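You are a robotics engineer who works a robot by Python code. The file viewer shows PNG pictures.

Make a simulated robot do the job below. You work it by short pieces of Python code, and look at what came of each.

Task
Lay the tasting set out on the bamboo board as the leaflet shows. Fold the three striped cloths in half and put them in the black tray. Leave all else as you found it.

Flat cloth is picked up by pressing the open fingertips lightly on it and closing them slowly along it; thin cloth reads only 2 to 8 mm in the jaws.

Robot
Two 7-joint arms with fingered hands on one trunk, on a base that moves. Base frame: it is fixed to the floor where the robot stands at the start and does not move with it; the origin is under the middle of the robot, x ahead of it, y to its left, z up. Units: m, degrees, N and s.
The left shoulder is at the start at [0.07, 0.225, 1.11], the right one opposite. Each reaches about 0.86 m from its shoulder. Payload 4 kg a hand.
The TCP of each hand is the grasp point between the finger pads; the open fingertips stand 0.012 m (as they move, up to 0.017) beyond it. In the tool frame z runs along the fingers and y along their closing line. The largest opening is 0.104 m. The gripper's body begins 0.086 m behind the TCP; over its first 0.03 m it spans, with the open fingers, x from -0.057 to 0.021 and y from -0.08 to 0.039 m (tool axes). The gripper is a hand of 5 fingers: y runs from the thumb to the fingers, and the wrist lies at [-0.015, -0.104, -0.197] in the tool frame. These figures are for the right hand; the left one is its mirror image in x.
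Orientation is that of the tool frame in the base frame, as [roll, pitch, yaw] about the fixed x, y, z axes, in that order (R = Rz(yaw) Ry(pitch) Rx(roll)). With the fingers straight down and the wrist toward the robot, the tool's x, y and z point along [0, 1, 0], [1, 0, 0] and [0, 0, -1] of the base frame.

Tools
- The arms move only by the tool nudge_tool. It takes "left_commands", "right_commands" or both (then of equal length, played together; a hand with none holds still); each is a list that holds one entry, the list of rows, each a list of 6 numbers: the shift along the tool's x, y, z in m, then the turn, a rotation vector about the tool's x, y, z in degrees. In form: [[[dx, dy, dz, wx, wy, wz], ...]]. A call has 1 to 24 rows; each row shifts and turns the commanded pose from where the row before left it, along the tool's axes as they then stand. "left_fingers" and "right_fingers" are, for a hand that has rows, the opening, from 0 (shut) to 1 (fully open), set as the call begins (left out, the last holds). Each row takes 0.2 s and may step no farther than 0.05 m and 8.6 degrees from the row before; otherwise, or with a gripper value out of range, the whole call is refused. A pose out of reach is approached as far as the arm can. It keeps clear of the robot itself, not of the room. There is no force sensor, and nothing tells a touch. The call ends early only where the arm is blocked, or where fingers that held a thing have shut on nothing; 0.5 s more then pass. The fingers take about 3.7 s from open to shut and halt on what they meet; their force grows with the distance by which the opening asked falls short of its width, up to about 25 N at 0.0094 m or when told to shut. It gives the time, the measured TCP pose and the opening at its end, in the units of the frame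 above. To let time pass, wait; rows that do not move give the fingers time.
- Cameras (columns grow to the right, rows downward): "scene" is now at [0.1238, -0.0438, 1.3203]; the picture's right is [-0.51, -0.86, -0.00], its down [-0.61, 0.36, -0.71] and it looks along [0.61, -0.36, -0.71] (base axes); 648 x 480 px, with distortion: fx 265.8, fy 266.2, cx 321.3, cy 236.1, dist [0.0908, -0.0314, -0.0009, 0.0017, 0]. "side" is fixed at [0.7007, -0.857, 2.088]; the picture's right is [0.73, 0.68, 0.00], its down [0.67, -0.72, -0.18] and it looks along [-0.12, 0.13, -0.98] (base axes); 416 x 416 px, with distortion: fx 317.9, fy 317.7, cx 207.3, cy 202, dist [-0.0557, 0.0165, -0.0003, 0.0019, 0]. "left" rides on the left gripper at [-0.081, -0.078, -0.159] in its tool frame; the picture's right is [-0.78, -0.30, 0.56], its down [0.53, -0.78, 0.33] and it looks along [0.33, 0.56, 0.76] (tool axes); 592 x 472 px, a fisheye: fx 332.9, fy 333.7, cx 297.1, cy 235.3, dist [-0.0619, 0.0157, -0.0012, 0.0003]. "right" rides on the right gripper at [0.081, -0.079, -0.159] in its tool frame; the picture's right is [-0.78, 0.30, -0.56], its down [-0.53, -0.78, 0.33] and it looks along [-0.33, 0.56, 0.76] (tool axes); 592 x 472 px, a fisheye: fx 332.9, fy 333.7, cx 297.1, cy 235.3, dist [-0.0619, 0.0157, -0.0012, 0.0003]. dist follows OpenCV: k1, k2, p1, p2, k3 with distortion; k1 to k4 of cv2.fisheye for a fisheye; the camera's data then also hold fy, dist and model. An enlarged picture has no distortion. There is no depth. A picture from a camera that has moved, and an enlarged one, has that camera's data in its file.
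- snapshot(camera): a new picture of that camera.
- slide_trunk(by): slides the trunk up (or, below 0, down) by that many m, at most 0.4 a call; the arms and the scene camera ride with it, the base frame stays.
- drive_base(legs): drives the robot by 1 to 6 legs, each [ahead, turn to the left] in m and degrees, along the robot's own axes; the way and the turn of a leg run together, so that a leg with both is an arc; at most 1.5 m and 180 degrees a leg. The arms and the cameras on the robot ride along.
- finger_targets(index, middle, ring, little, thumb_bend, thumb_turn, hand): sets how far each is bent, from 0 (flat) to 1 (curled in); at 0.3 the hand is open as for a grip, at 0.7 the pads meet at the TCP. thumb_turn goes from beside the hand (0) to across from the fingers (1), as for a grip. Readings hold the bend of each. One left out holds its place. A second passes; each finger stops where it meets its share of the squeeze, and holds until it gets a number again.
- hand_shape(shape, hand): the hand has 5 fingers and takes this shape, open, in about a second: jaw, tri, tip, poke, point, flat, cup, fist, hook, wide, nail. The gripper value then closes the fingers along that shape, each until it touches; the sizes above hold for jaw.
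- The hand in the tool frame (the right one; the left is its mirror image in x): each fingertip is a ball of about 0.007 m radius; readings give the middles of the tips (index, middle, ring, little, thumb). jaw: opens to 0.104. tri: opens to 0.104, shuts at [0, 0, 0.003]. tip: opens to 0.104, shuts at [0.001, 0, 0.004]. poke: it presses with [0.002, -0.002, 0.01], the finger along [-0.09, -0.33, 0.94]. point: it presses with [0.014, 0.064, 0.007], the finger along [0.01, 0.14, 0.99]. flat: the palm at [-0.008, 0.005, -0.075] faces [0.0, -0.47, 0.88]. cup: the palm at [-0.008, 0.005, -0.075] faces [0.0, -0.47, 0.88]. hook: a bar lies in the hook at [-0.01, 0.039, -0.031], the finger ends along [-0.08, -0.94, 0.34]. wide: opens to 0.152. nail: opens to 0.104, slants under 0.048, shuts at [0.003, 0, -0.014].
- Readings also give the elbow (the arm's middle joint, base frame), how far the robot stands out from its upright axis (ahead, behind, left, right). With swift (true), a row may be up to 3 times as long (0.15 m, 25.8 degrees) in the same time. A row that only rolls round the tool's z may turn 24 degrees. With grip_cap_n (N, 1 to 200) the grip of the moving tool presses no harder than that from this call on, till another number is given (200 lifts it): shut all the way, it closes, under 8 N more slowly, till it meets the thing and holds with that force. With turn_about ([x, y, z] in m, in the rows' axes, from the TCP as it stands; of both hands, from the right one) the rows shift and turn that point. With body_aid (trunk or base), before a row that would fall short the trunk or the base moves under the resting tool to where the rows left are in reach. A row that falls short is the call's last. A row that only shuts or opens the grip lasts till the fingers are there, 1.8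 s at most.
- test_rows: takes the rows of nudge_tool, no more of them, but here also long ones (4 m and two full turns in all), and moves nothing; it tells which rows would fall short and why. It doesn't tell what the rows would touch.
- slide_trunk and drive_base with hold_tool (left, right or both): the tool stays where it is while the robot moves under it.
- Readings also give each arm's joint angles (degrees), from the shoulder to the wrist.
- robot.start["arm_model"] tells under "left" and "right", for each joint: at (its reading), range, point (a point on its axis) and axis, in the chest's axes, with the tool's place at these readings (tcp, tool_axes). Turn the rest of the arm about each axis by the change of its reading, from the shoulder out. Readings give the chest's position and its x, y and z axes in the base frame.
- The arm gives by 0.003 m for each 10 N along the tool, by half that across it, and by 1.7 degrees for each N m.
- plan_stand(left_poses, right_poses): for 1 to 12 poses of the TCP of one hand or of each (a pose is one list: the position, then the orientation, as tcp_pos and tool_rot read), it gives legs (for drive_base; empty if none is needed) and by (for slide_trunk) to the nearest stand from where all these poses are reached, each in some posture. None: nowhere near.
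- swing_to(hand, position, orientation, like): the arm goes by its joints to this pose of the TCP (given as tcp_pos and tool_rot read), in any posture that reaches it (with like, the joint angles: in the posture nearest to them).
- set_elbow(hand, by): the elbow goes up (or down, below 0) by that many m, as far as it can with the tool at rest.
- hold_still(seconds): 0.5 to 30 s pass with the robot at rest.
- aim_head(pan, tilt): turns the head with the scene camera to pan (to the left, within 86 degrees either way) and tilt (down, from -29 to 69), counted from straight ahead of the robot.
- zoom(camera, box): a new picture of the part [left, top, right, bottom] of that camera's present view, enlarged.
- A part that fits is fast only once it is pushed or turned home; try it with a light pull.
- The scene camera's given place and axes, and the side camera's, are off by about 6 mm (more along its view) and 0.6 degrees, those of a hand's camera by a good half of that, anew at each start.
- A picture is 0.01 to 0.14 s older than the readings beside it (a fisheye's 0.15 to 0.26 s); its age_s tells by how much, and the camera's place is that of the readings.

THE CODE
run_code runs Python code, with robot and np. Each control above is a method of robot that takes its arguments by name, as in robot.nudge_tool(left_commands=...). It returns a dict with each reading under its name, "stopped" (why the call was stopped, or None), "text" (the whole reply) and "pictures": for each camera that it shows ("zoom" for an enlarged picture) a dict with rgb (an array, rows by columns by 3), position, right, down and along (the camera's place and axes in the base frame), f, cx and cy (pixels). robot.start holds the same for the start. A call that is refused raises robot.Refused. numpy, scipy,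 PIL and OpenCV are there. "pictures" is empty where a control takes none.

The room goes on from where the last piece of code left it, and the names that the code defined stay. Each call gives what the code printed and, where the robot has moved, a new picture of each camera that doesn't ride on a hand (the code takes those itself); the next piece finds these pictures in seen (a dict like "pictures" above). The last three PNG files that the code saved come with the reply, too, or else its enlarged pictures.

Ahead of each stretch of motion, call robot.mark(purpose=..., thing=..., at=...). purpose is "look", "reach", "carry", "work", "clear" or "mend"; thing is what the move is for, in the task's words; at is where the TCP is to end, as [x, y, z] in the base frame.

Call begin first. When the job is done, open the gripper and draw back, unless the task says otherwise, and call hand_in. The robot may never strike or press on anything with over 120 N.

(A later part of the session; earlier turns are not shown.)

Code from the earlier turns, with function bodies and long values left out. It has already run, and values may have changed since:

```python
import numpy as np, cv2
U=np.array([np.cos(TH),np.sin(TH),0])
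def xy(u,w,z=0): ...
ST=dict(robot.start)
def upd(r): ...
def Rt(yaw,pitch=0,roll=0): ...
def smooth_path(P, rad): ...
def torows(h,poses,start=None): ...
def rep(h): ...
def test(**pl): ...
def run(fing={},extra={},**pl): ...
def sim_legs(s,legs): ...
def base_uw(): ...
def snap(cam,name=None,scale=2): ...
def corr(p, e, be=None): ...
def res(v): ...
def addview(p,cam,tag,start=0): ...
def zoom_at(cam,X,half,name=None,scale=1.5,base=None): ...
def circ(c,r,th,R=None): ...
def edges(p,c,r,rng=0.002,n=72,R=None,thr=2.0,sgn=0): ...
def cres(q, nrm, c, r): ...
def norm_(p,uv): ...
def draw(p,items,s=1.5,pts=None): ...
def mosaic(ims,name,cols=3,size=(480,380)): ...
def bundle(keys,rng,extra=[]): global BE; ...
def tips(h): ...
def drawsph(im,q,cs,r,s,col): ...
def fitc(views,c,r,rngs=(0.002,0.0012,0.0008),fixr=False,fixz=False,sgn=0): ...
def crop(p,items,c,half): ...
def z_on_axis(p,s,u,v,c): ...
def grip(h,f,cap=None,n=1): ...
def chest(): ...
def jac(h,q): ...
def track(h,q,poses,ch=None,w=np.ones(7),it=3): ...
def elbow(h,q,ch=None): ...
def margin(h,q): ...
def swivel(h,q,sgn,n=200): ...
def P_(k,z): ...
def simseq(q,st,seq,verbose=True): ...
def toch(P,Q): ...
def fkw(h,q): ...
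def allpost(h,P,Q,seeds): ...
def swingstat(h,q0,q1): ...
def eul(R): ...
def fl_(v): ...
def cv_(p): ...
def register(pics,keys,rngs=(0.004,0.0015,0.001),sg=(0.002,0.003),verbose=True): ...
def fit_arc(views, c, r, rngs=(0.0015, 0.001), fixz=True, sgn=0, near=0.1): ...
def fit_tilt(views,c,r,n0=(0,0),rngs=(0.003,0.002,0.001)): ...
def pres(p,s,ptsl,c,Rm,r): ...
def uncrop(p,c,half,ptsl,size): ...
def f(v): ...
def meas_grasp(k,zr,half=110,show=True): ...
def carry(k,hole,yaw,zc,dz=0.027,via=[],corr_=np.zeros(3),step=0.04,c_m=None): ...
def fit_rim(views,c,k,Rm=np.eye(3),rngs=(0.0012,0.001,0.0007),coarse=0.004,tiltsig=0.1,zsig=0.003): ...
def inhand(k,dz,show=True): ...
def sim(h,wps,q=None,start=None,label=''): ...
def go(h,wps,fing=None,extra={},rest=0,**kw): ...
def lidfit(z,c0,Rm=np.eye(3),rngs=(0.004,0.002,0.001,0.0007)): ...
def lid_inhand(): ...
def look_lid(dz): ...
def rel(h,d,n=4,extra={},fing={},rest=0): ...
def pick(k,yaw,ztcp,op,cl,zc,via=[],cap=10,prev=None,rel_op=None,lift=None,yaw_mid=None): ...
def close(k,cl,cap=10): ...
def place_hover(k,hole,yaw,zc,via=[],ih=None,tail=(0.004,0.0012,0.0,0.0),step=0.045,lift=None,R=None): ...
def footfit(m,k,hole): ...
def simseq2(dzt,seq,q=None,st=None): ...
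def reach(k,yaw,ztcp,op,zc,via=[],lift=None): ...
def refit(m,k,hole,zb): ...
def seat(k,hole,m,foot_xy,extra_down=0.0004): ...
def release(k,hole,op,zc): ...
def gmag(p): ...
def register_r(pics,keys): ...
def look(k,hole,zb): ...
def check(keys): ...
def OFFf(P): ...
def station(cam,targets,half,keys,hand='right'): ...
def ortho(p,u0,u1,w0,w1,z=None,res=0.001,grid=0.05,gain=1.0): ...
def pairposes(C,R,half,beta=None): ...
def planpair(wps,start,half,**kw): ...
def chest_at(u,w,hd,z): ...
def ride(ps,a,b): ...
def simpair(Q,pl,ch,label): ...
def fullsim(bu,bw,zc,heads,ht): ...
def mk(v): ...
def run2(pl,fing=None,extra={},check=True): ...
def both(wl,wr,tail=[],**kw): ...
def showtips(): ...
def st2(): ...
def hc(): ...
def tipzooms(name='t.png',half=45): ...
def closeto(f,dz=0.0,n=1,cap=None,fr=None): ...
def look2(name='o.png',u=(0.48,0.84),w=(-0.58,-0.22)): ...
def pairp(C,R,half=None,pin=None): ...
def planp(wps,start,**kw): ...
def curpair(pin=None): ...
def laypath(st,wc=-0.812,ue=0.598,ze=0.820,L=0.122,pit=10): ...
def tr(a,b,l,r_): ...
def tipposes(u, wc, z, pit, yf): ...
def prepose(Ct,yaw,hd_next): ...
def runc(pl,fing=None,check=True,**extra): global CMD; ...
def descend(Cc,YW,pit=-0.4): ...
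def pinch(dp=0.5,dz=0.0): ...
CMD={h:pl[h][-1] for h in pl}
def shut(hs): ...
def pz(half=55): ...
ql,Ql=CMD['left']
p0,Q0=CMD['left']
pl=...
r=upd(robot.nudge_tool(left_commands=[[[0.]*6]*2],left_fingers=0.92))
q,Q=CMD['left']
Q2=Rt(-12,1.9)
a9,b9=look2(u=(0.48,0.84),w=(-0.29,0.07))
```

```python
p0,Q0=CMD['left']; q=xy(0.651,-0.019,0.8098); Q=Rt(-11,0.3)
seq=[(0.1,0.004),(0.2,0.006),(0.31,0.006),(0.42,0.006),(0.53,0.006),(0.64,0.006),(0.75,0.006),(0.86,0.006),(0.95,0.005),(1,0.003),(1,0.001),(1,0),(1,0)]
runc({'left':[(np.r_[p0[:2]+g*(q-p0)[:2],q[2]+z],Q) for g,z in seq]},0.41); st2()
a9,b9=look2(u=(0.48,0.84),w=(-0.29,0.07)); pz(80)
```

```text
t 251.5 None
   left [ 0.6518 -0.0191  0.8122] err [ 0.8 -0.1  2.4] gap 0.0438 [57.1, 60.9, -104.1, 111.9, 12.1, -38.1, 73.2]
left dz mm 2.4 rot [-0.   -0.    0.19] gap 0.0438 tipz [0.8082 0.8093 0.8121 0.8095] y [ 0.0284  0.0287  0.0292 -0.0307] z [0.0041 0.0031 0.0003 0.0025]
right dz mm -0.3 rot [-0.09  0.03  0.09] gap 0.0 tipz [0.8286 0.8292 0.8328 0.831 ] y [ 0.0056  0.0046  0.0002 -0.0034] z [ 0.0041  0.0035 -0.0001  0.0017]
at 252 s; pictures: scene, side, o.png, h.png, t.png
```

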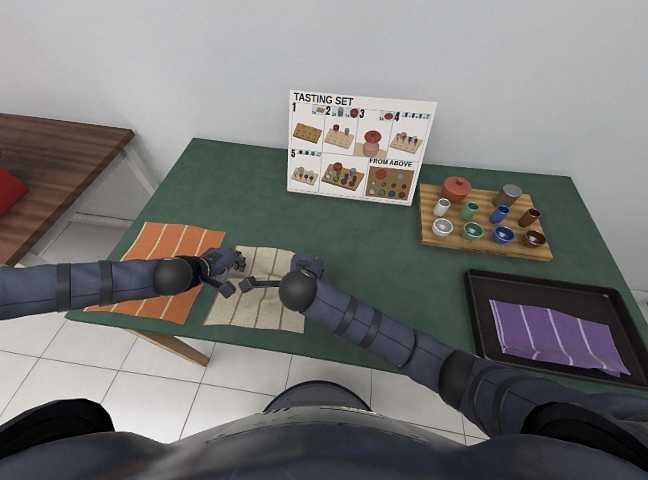

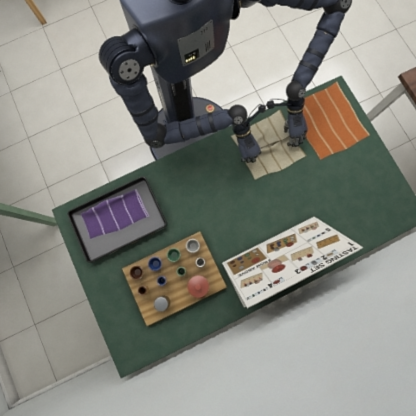

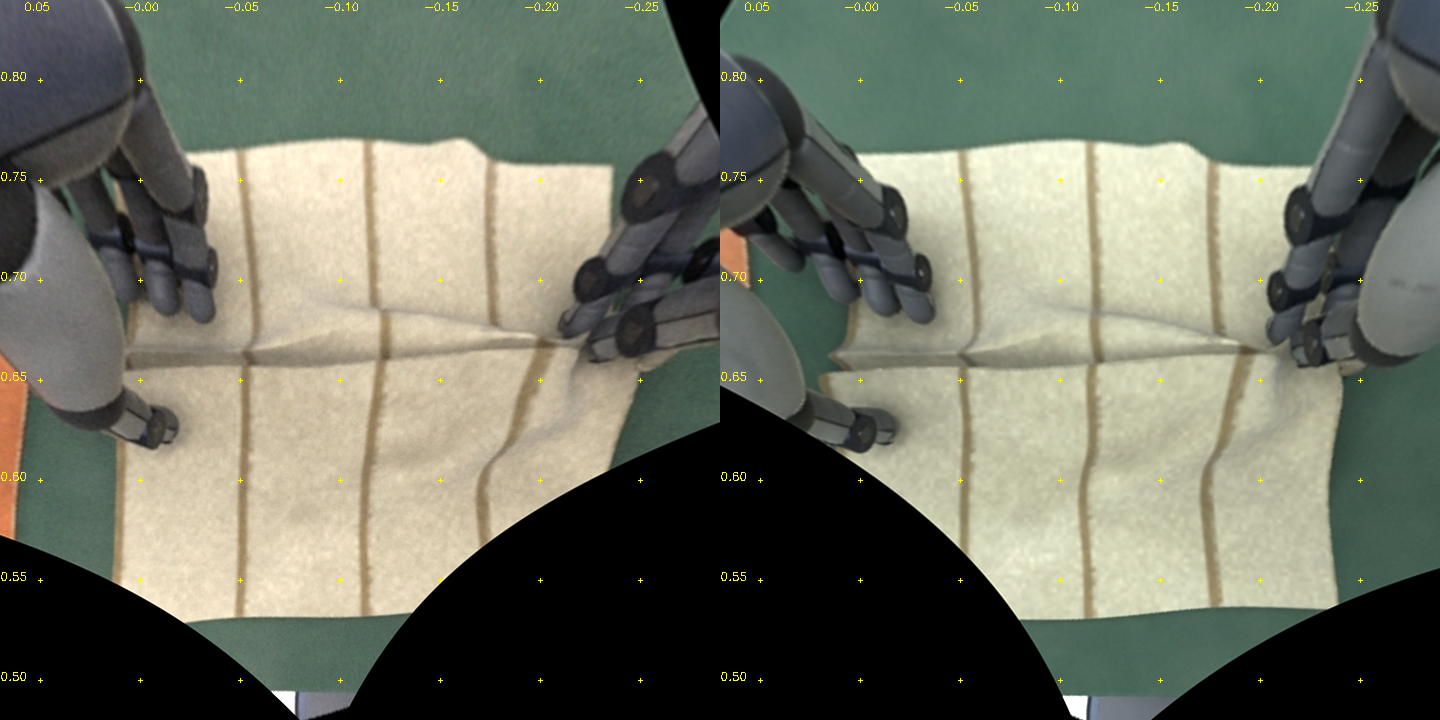

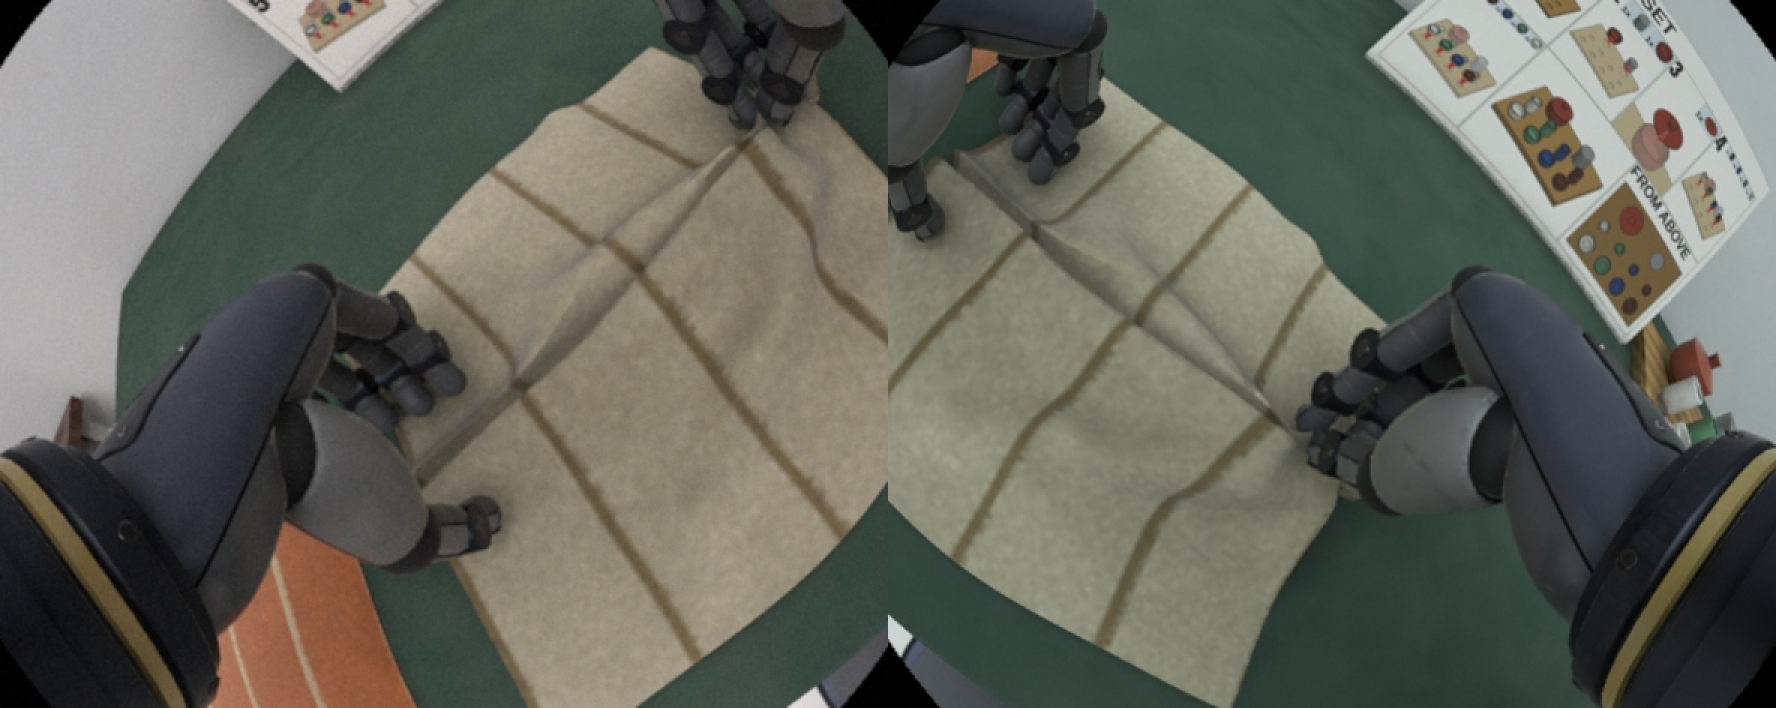

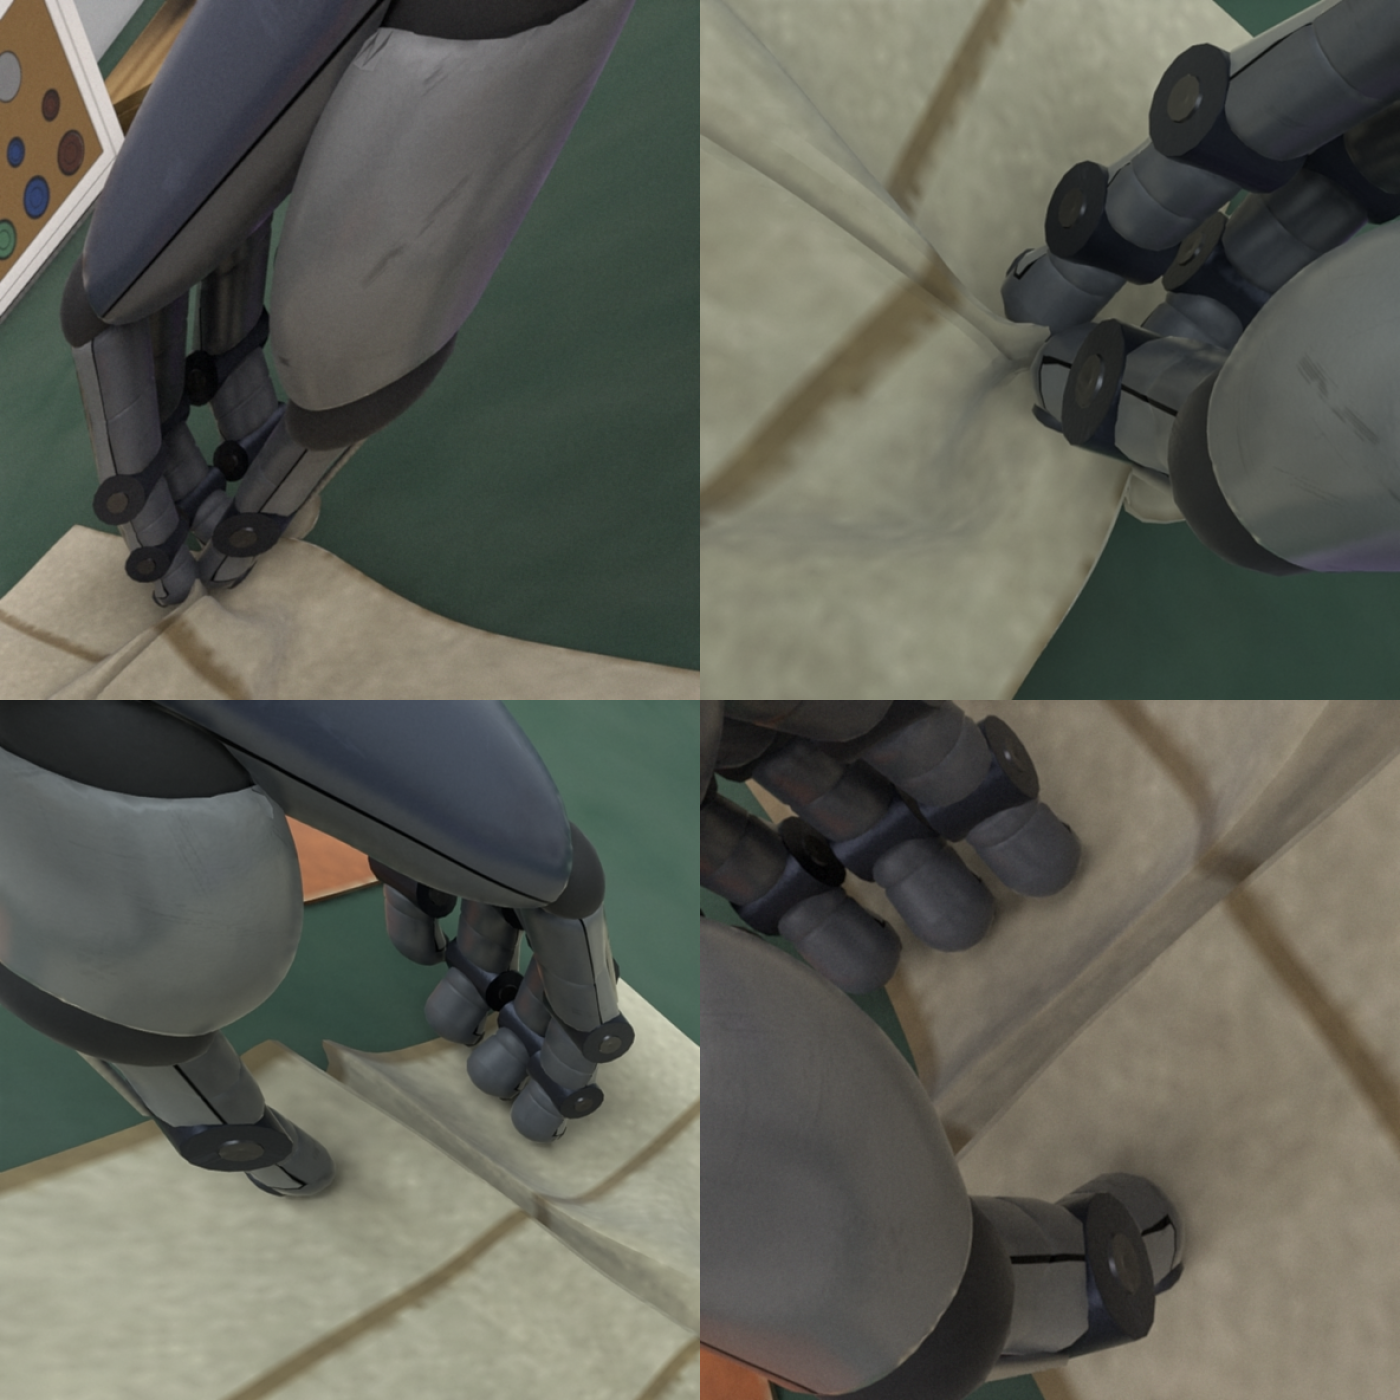

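```python
q,Q=CMD['left']; yd=Q[:,1]*[1,1,0]
runc({'left':[(q-yd*d,Q) for d in (0.003,0.006,0.009,0.0115,0.012)]},0.19,check=False); st2()
a9,b9=look2(u=(0.48,0.84),w=(-0.29,0.07)); pz(60)
```

```text
t 253.0 None
   left [ 0.6404 -0.0172  0.8114] err [ 1.2 -0.5  1.6] gap 0.0147 [55.3, 62.5, -103.6, 113.5, 9.5, -38.2, 74.5]
left dz mm 1.6 rot [-0.3  -0.    0.19] gap 0.0147 tipz [0.808  0.8082 0.8112 0.8115] y [ 0.0124  0.0118  0.0091 -0.0066] z [ 0.0035  0.0033  0.0003 -0.0002]
right dz mm -0.3 rot [-0.09  0.03  0.09] gap 0.0 tipz [0.8286 0.8292 0.8328 0.831 ] y [ 0.0056  0.0046  0.0002 -0.0034] z [ 0.0041  0.0035 -0.0001  0.0017]
at 253 s; pictures: scene, side, o.png, h.png, t.png
```

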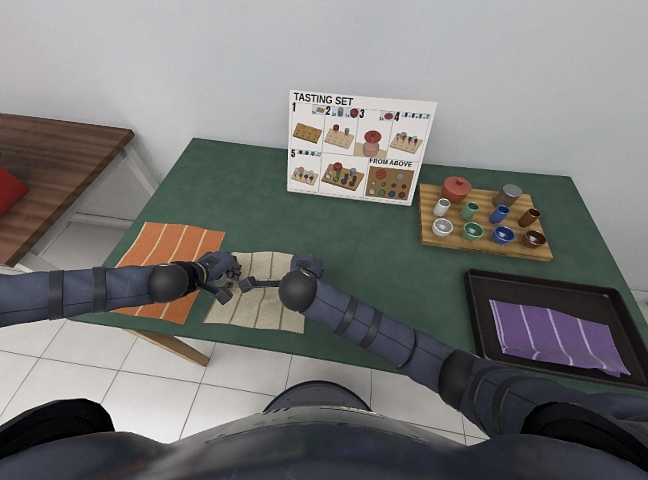

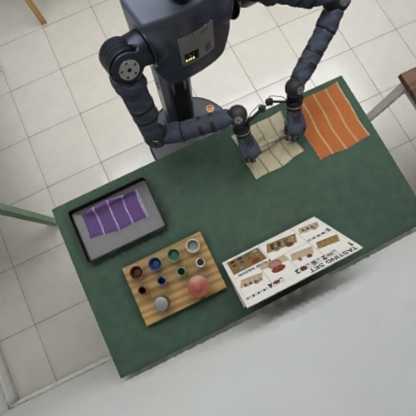

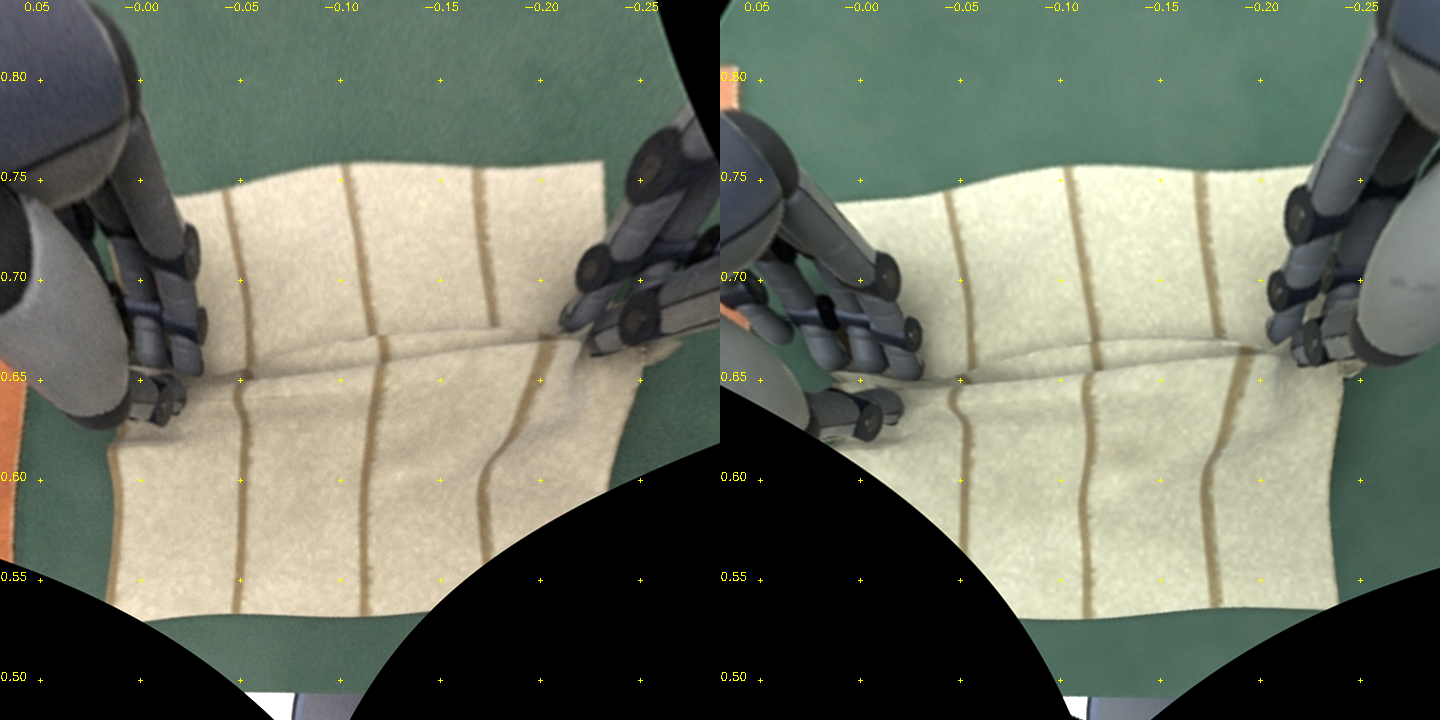

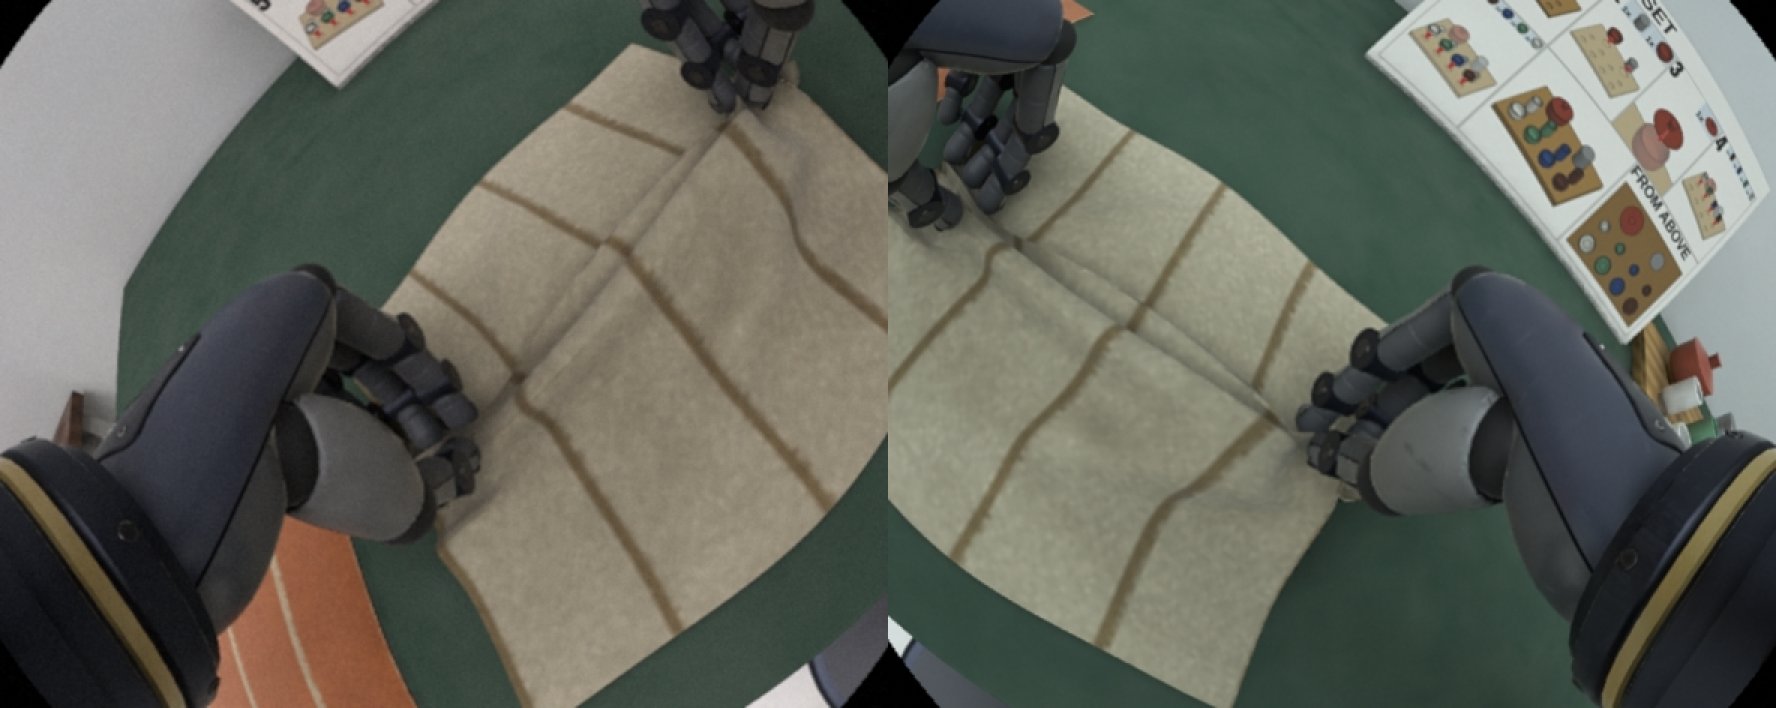

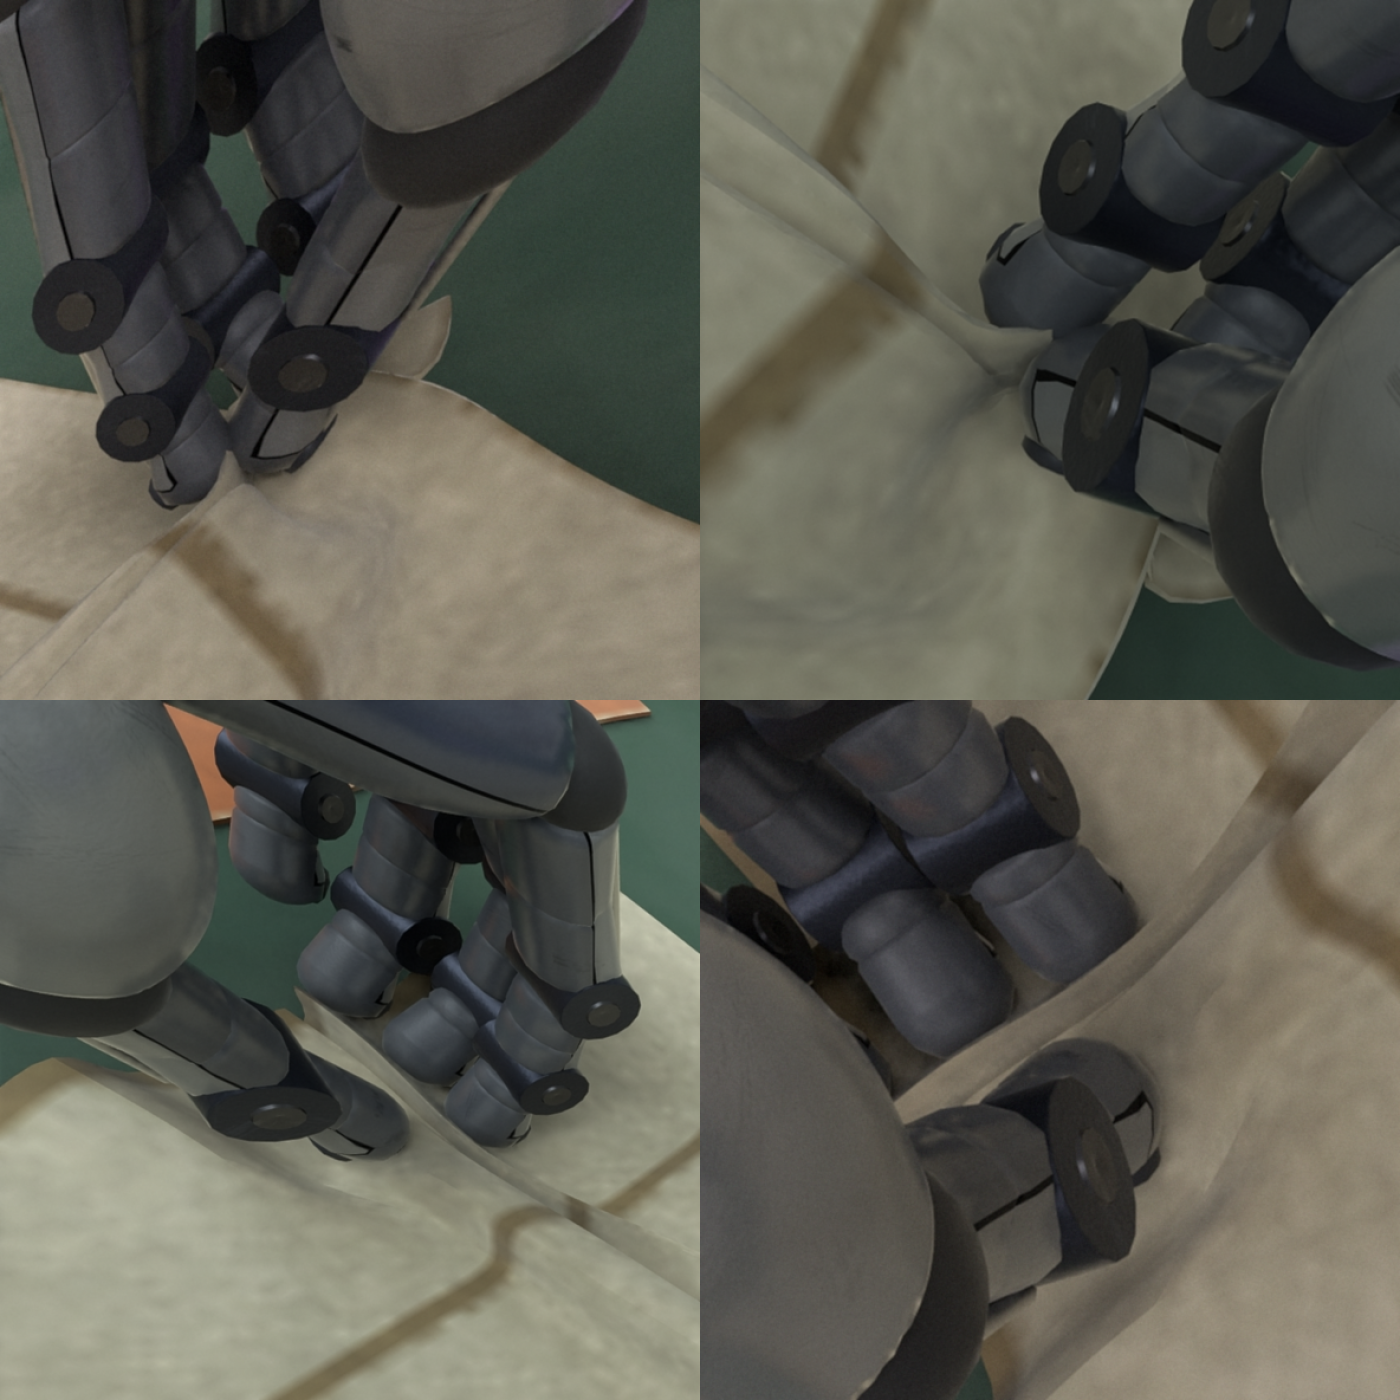

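```python
print('crest',*tr(a9,b9,(518,378),(130,243)))
q,Q=CMD['left']; Q2=Rt(-11,4.0)
runc({'left':[(q+[0,0,-0.0012]-yd*0.002,Q2)]*2},check=False); st2()
shut(['left'])
a9,b9=look2(u=(0.48,0.84),w=(-0.29,0.07)); pz(60)
```

```text
crest [ 0.6454 -0.0536  0.8055] 0.0004
t 253.9 None
   left [ 0.6377 -0.0166  0.8125] err [ 0.5 -0.3  3.9] gap 0.0111 [51.3, 63.7, -101.1, 114.3, 1.3, -37.5, 79.0]
left dz mm 3.9 rot [-0.1   0.28  0.31] gap 0.0111 tipz [0.8095 0.8101 0.8136 0.8091] y [ 0.0119  0.0118  0.0064 -0.0108] z [ 0.0038  0.0033 -0.0005  0.0026]
right dz mm 0.1 rot [-0.09  0.03  0.09] gap 0.0 tipz [0.829  0.8296 0.8332 0.8314] y [ 0.0056  0.0046  0.0002 -0.0034] z [ 0.0041  0.0035 -0.0001  0.0017]
255.2 None
left dz mm 3.1 rot [-0.1   0.18  0.31] gap 0.0048 tipz [0.809  0.8093 0.8109 0.81  ] y [ 0.0089  0.0085  0.0053 -0.0047] z [0.0033 0.0031 0.0013 0.0014]
right dz mm -0.1 rot [-0.09  0.03  0.09] gap 0.0 tipz [0.8288 0.8294 0.833  0.8312] y [ 0.0056  0.0046  0.0002 -0.0034] z [ 0.0041  0.0035 -0.0001  0.0017]
at 255 s; pictures: scene, side, o.png, h.png, t.png
```

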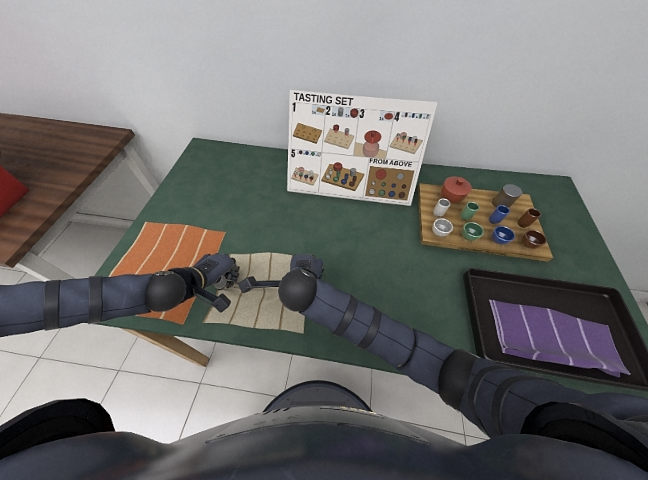

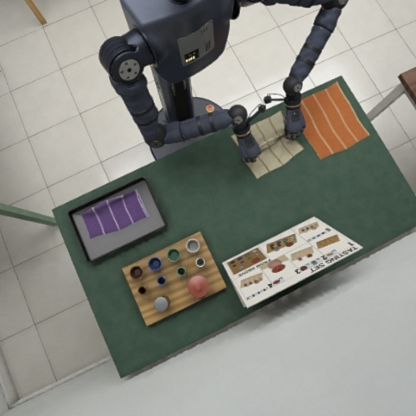

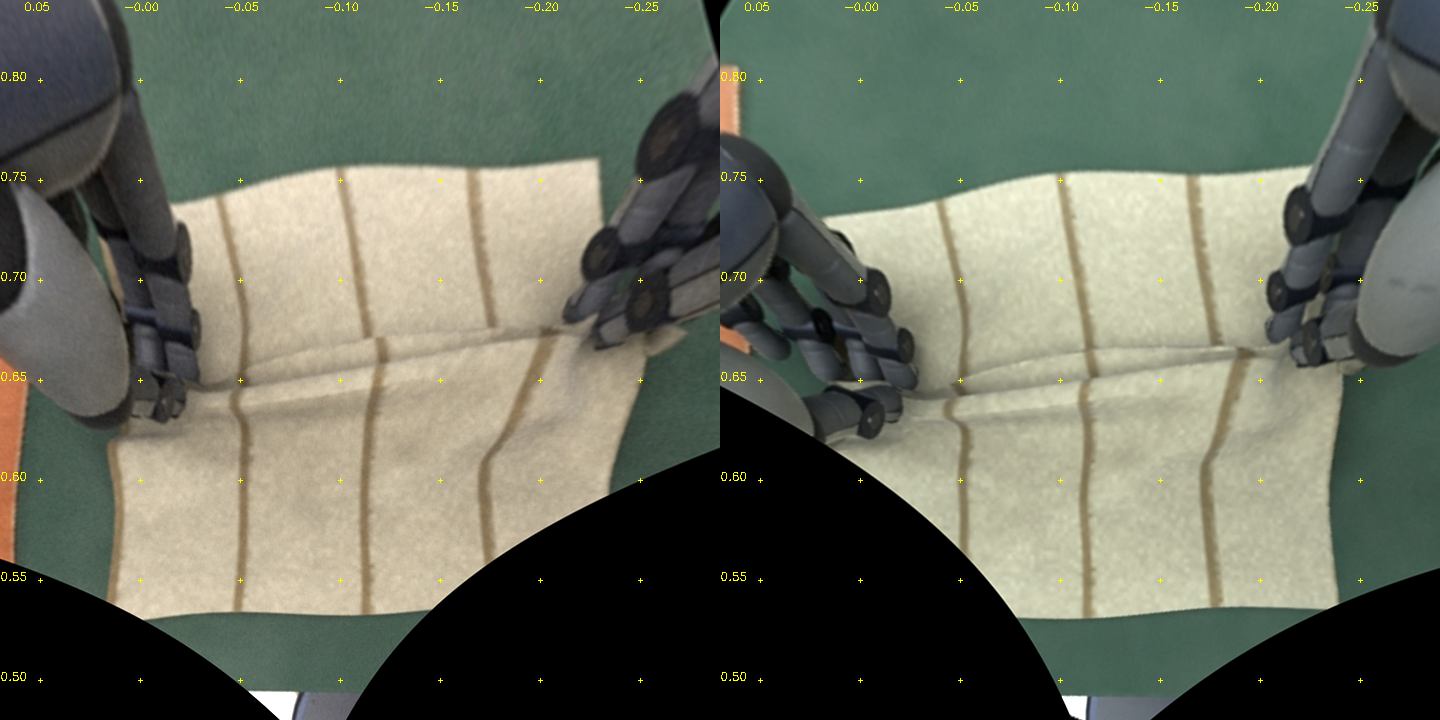

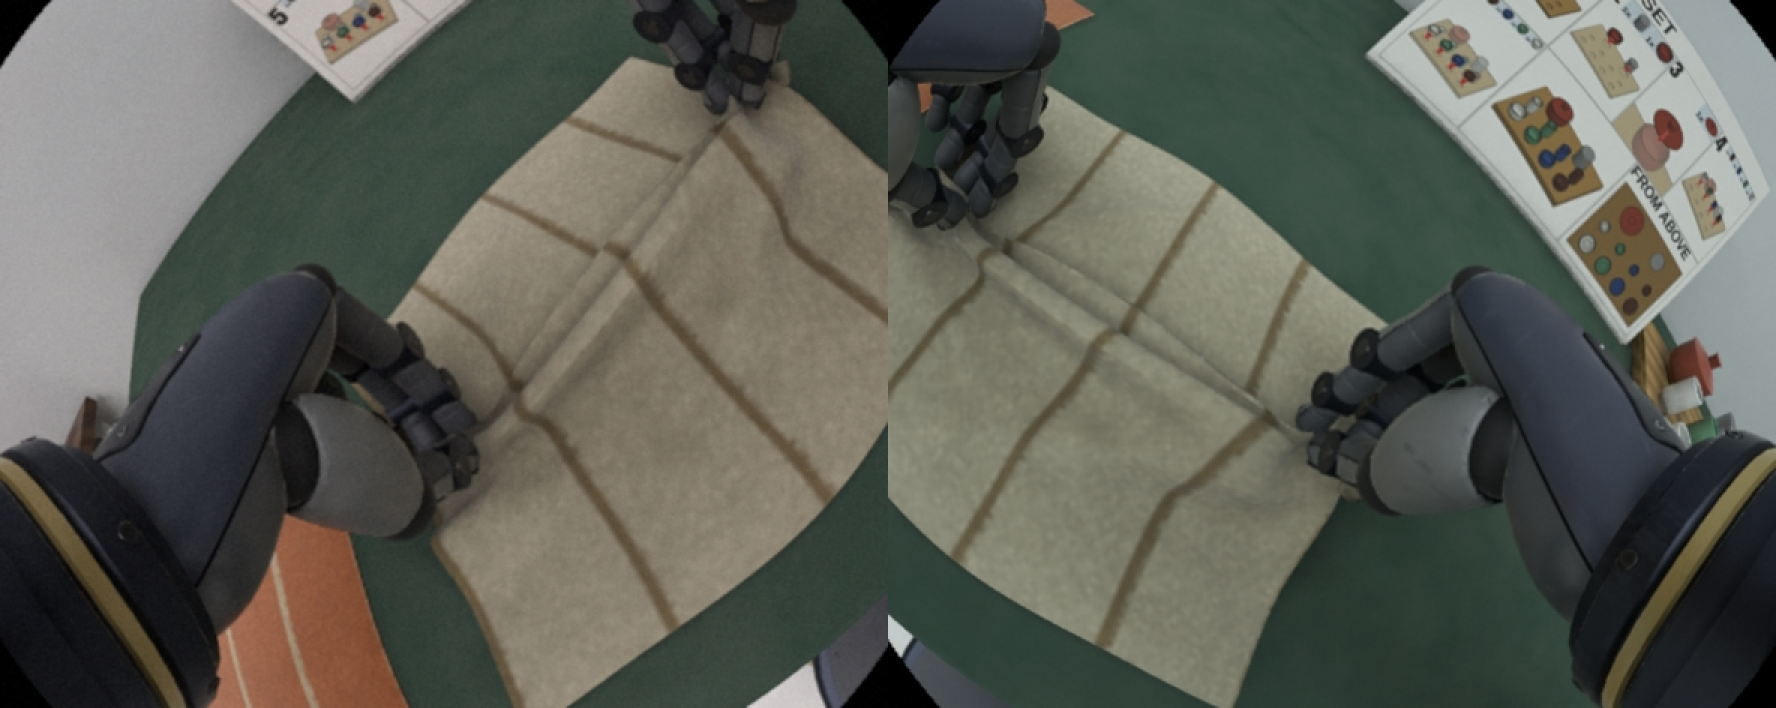

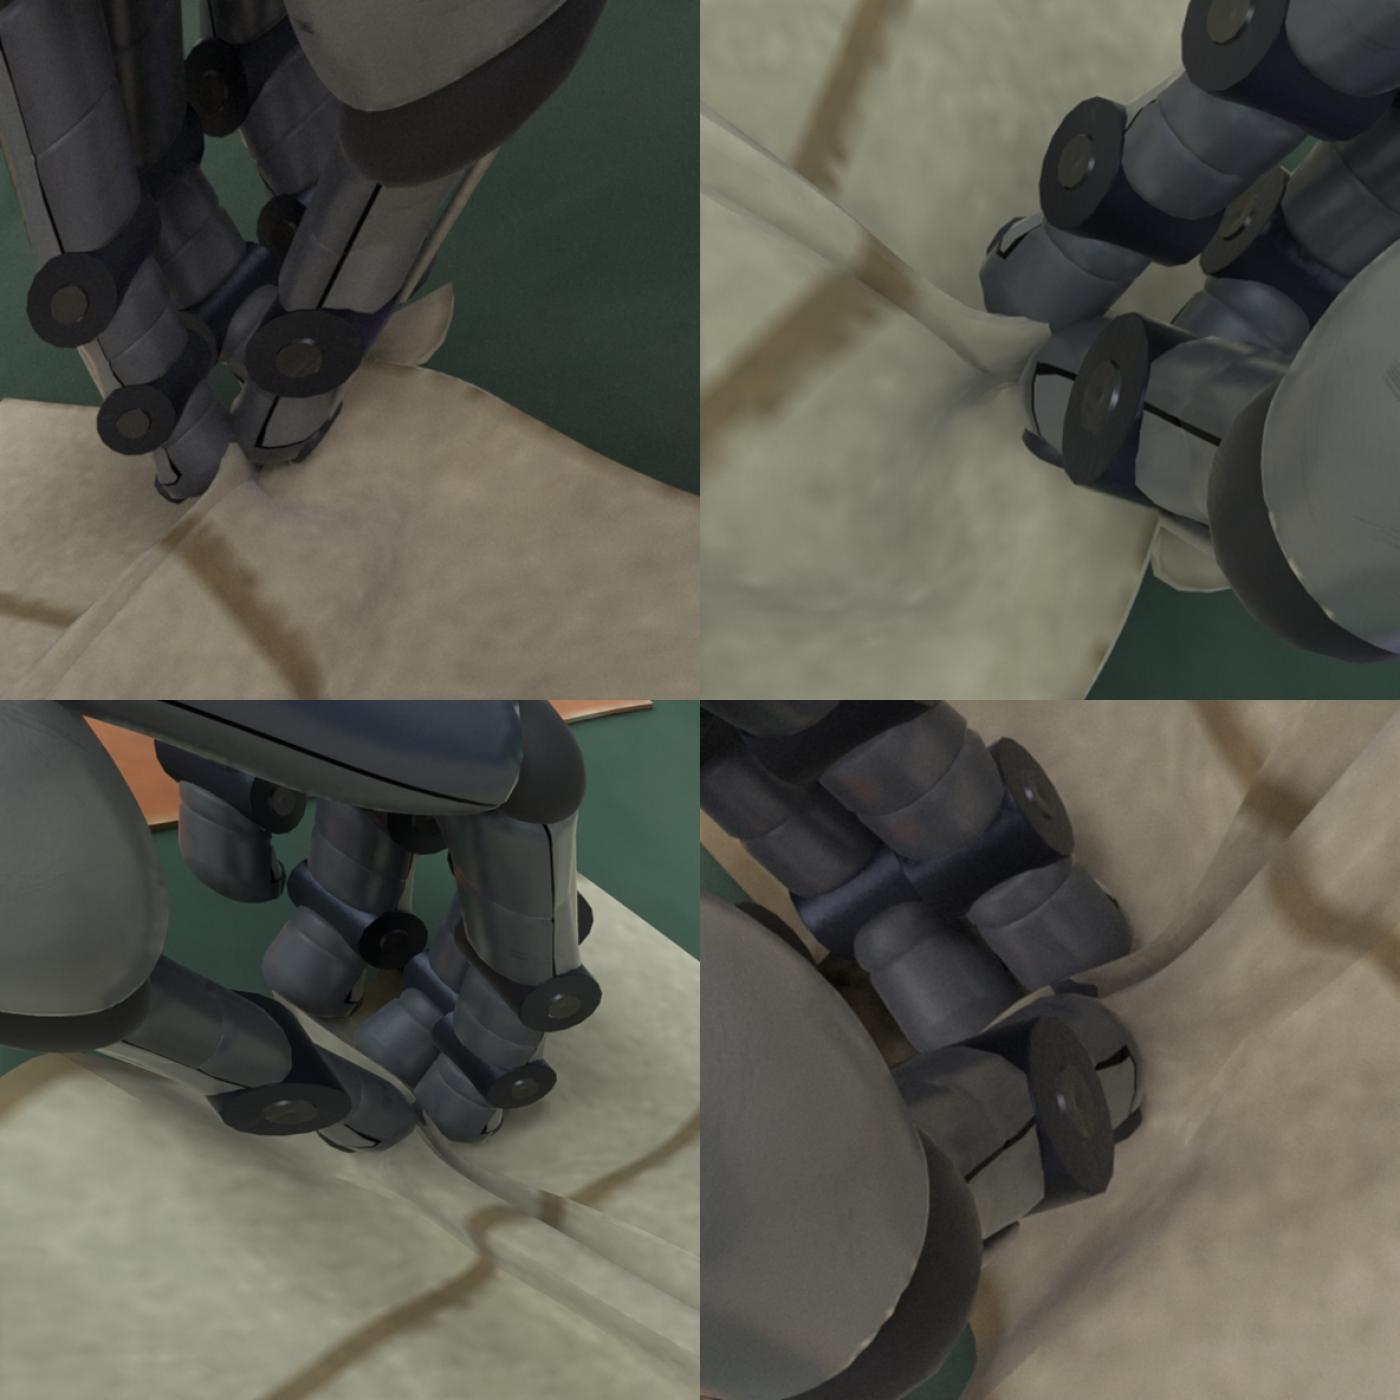

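```python
robot.mark(purpose='work',thing='cream striped cloth',at=[float(x) for x in xy(0.648,-0.11,0.87)])
ql,Ql=CMD['left']; qr,Qr=CMD['right']
fr=(0.08,0.22,0.42,0.63,0.82,0.94,1,1,1)
pl={'left':[(ql+np.array([0,0,(0.868-ql[2])*f])+U*0.004*f,Ql) for f in fr],'right':[(qr+np.array([0,0,(0.868-qr[2])*max(0,(f-0.3)/0.7)]),Qr) for f in fr]}
runc(pl); st2()
a9,b9=look2(u=(0.48,0.84),w=(-0.29,0.07)); 
zoom_at('side',xy(0.65,-0.11,0.8),45,'z.png',1.2);
```

```text
t 257.3 None
   left [ 0.6415 -0.0156  0.8678] err [ 0.3  0.8 -0.2] gap 0.0 [59.9, 68.3, -102.7, 122.3, 11.4, -40.8, 72.6]
   right [ 0.6522 -0.2022  0.8679] err [-0.   0.6 -0.1] gap 0.0 [19.5, 4.6, -61.4, 106.6, -13.8, -94.6, 61.0]
left dz mm -0.2 rot [-0.    0.29  0.21] gap 0.0 tipz [0.8632 0.8657 0.8679 0.8677] y [ 0.0097  0.005   0.001  -0.0004] z [0.0052 0.0025 0.0001 0.0001]
right dz mm -0.1 rot [-0.09  0.03  0.09] gap 0.0 tipz [0.8638 0.8644 0.868  0.8662] y [ 0.0056  0.0046  0.0002 -0.0034] z [ 0.0041  0.0035 -0.0001  0.0017]
at 257 s; pictures: scene, side, o.png, h.png, z.png
```

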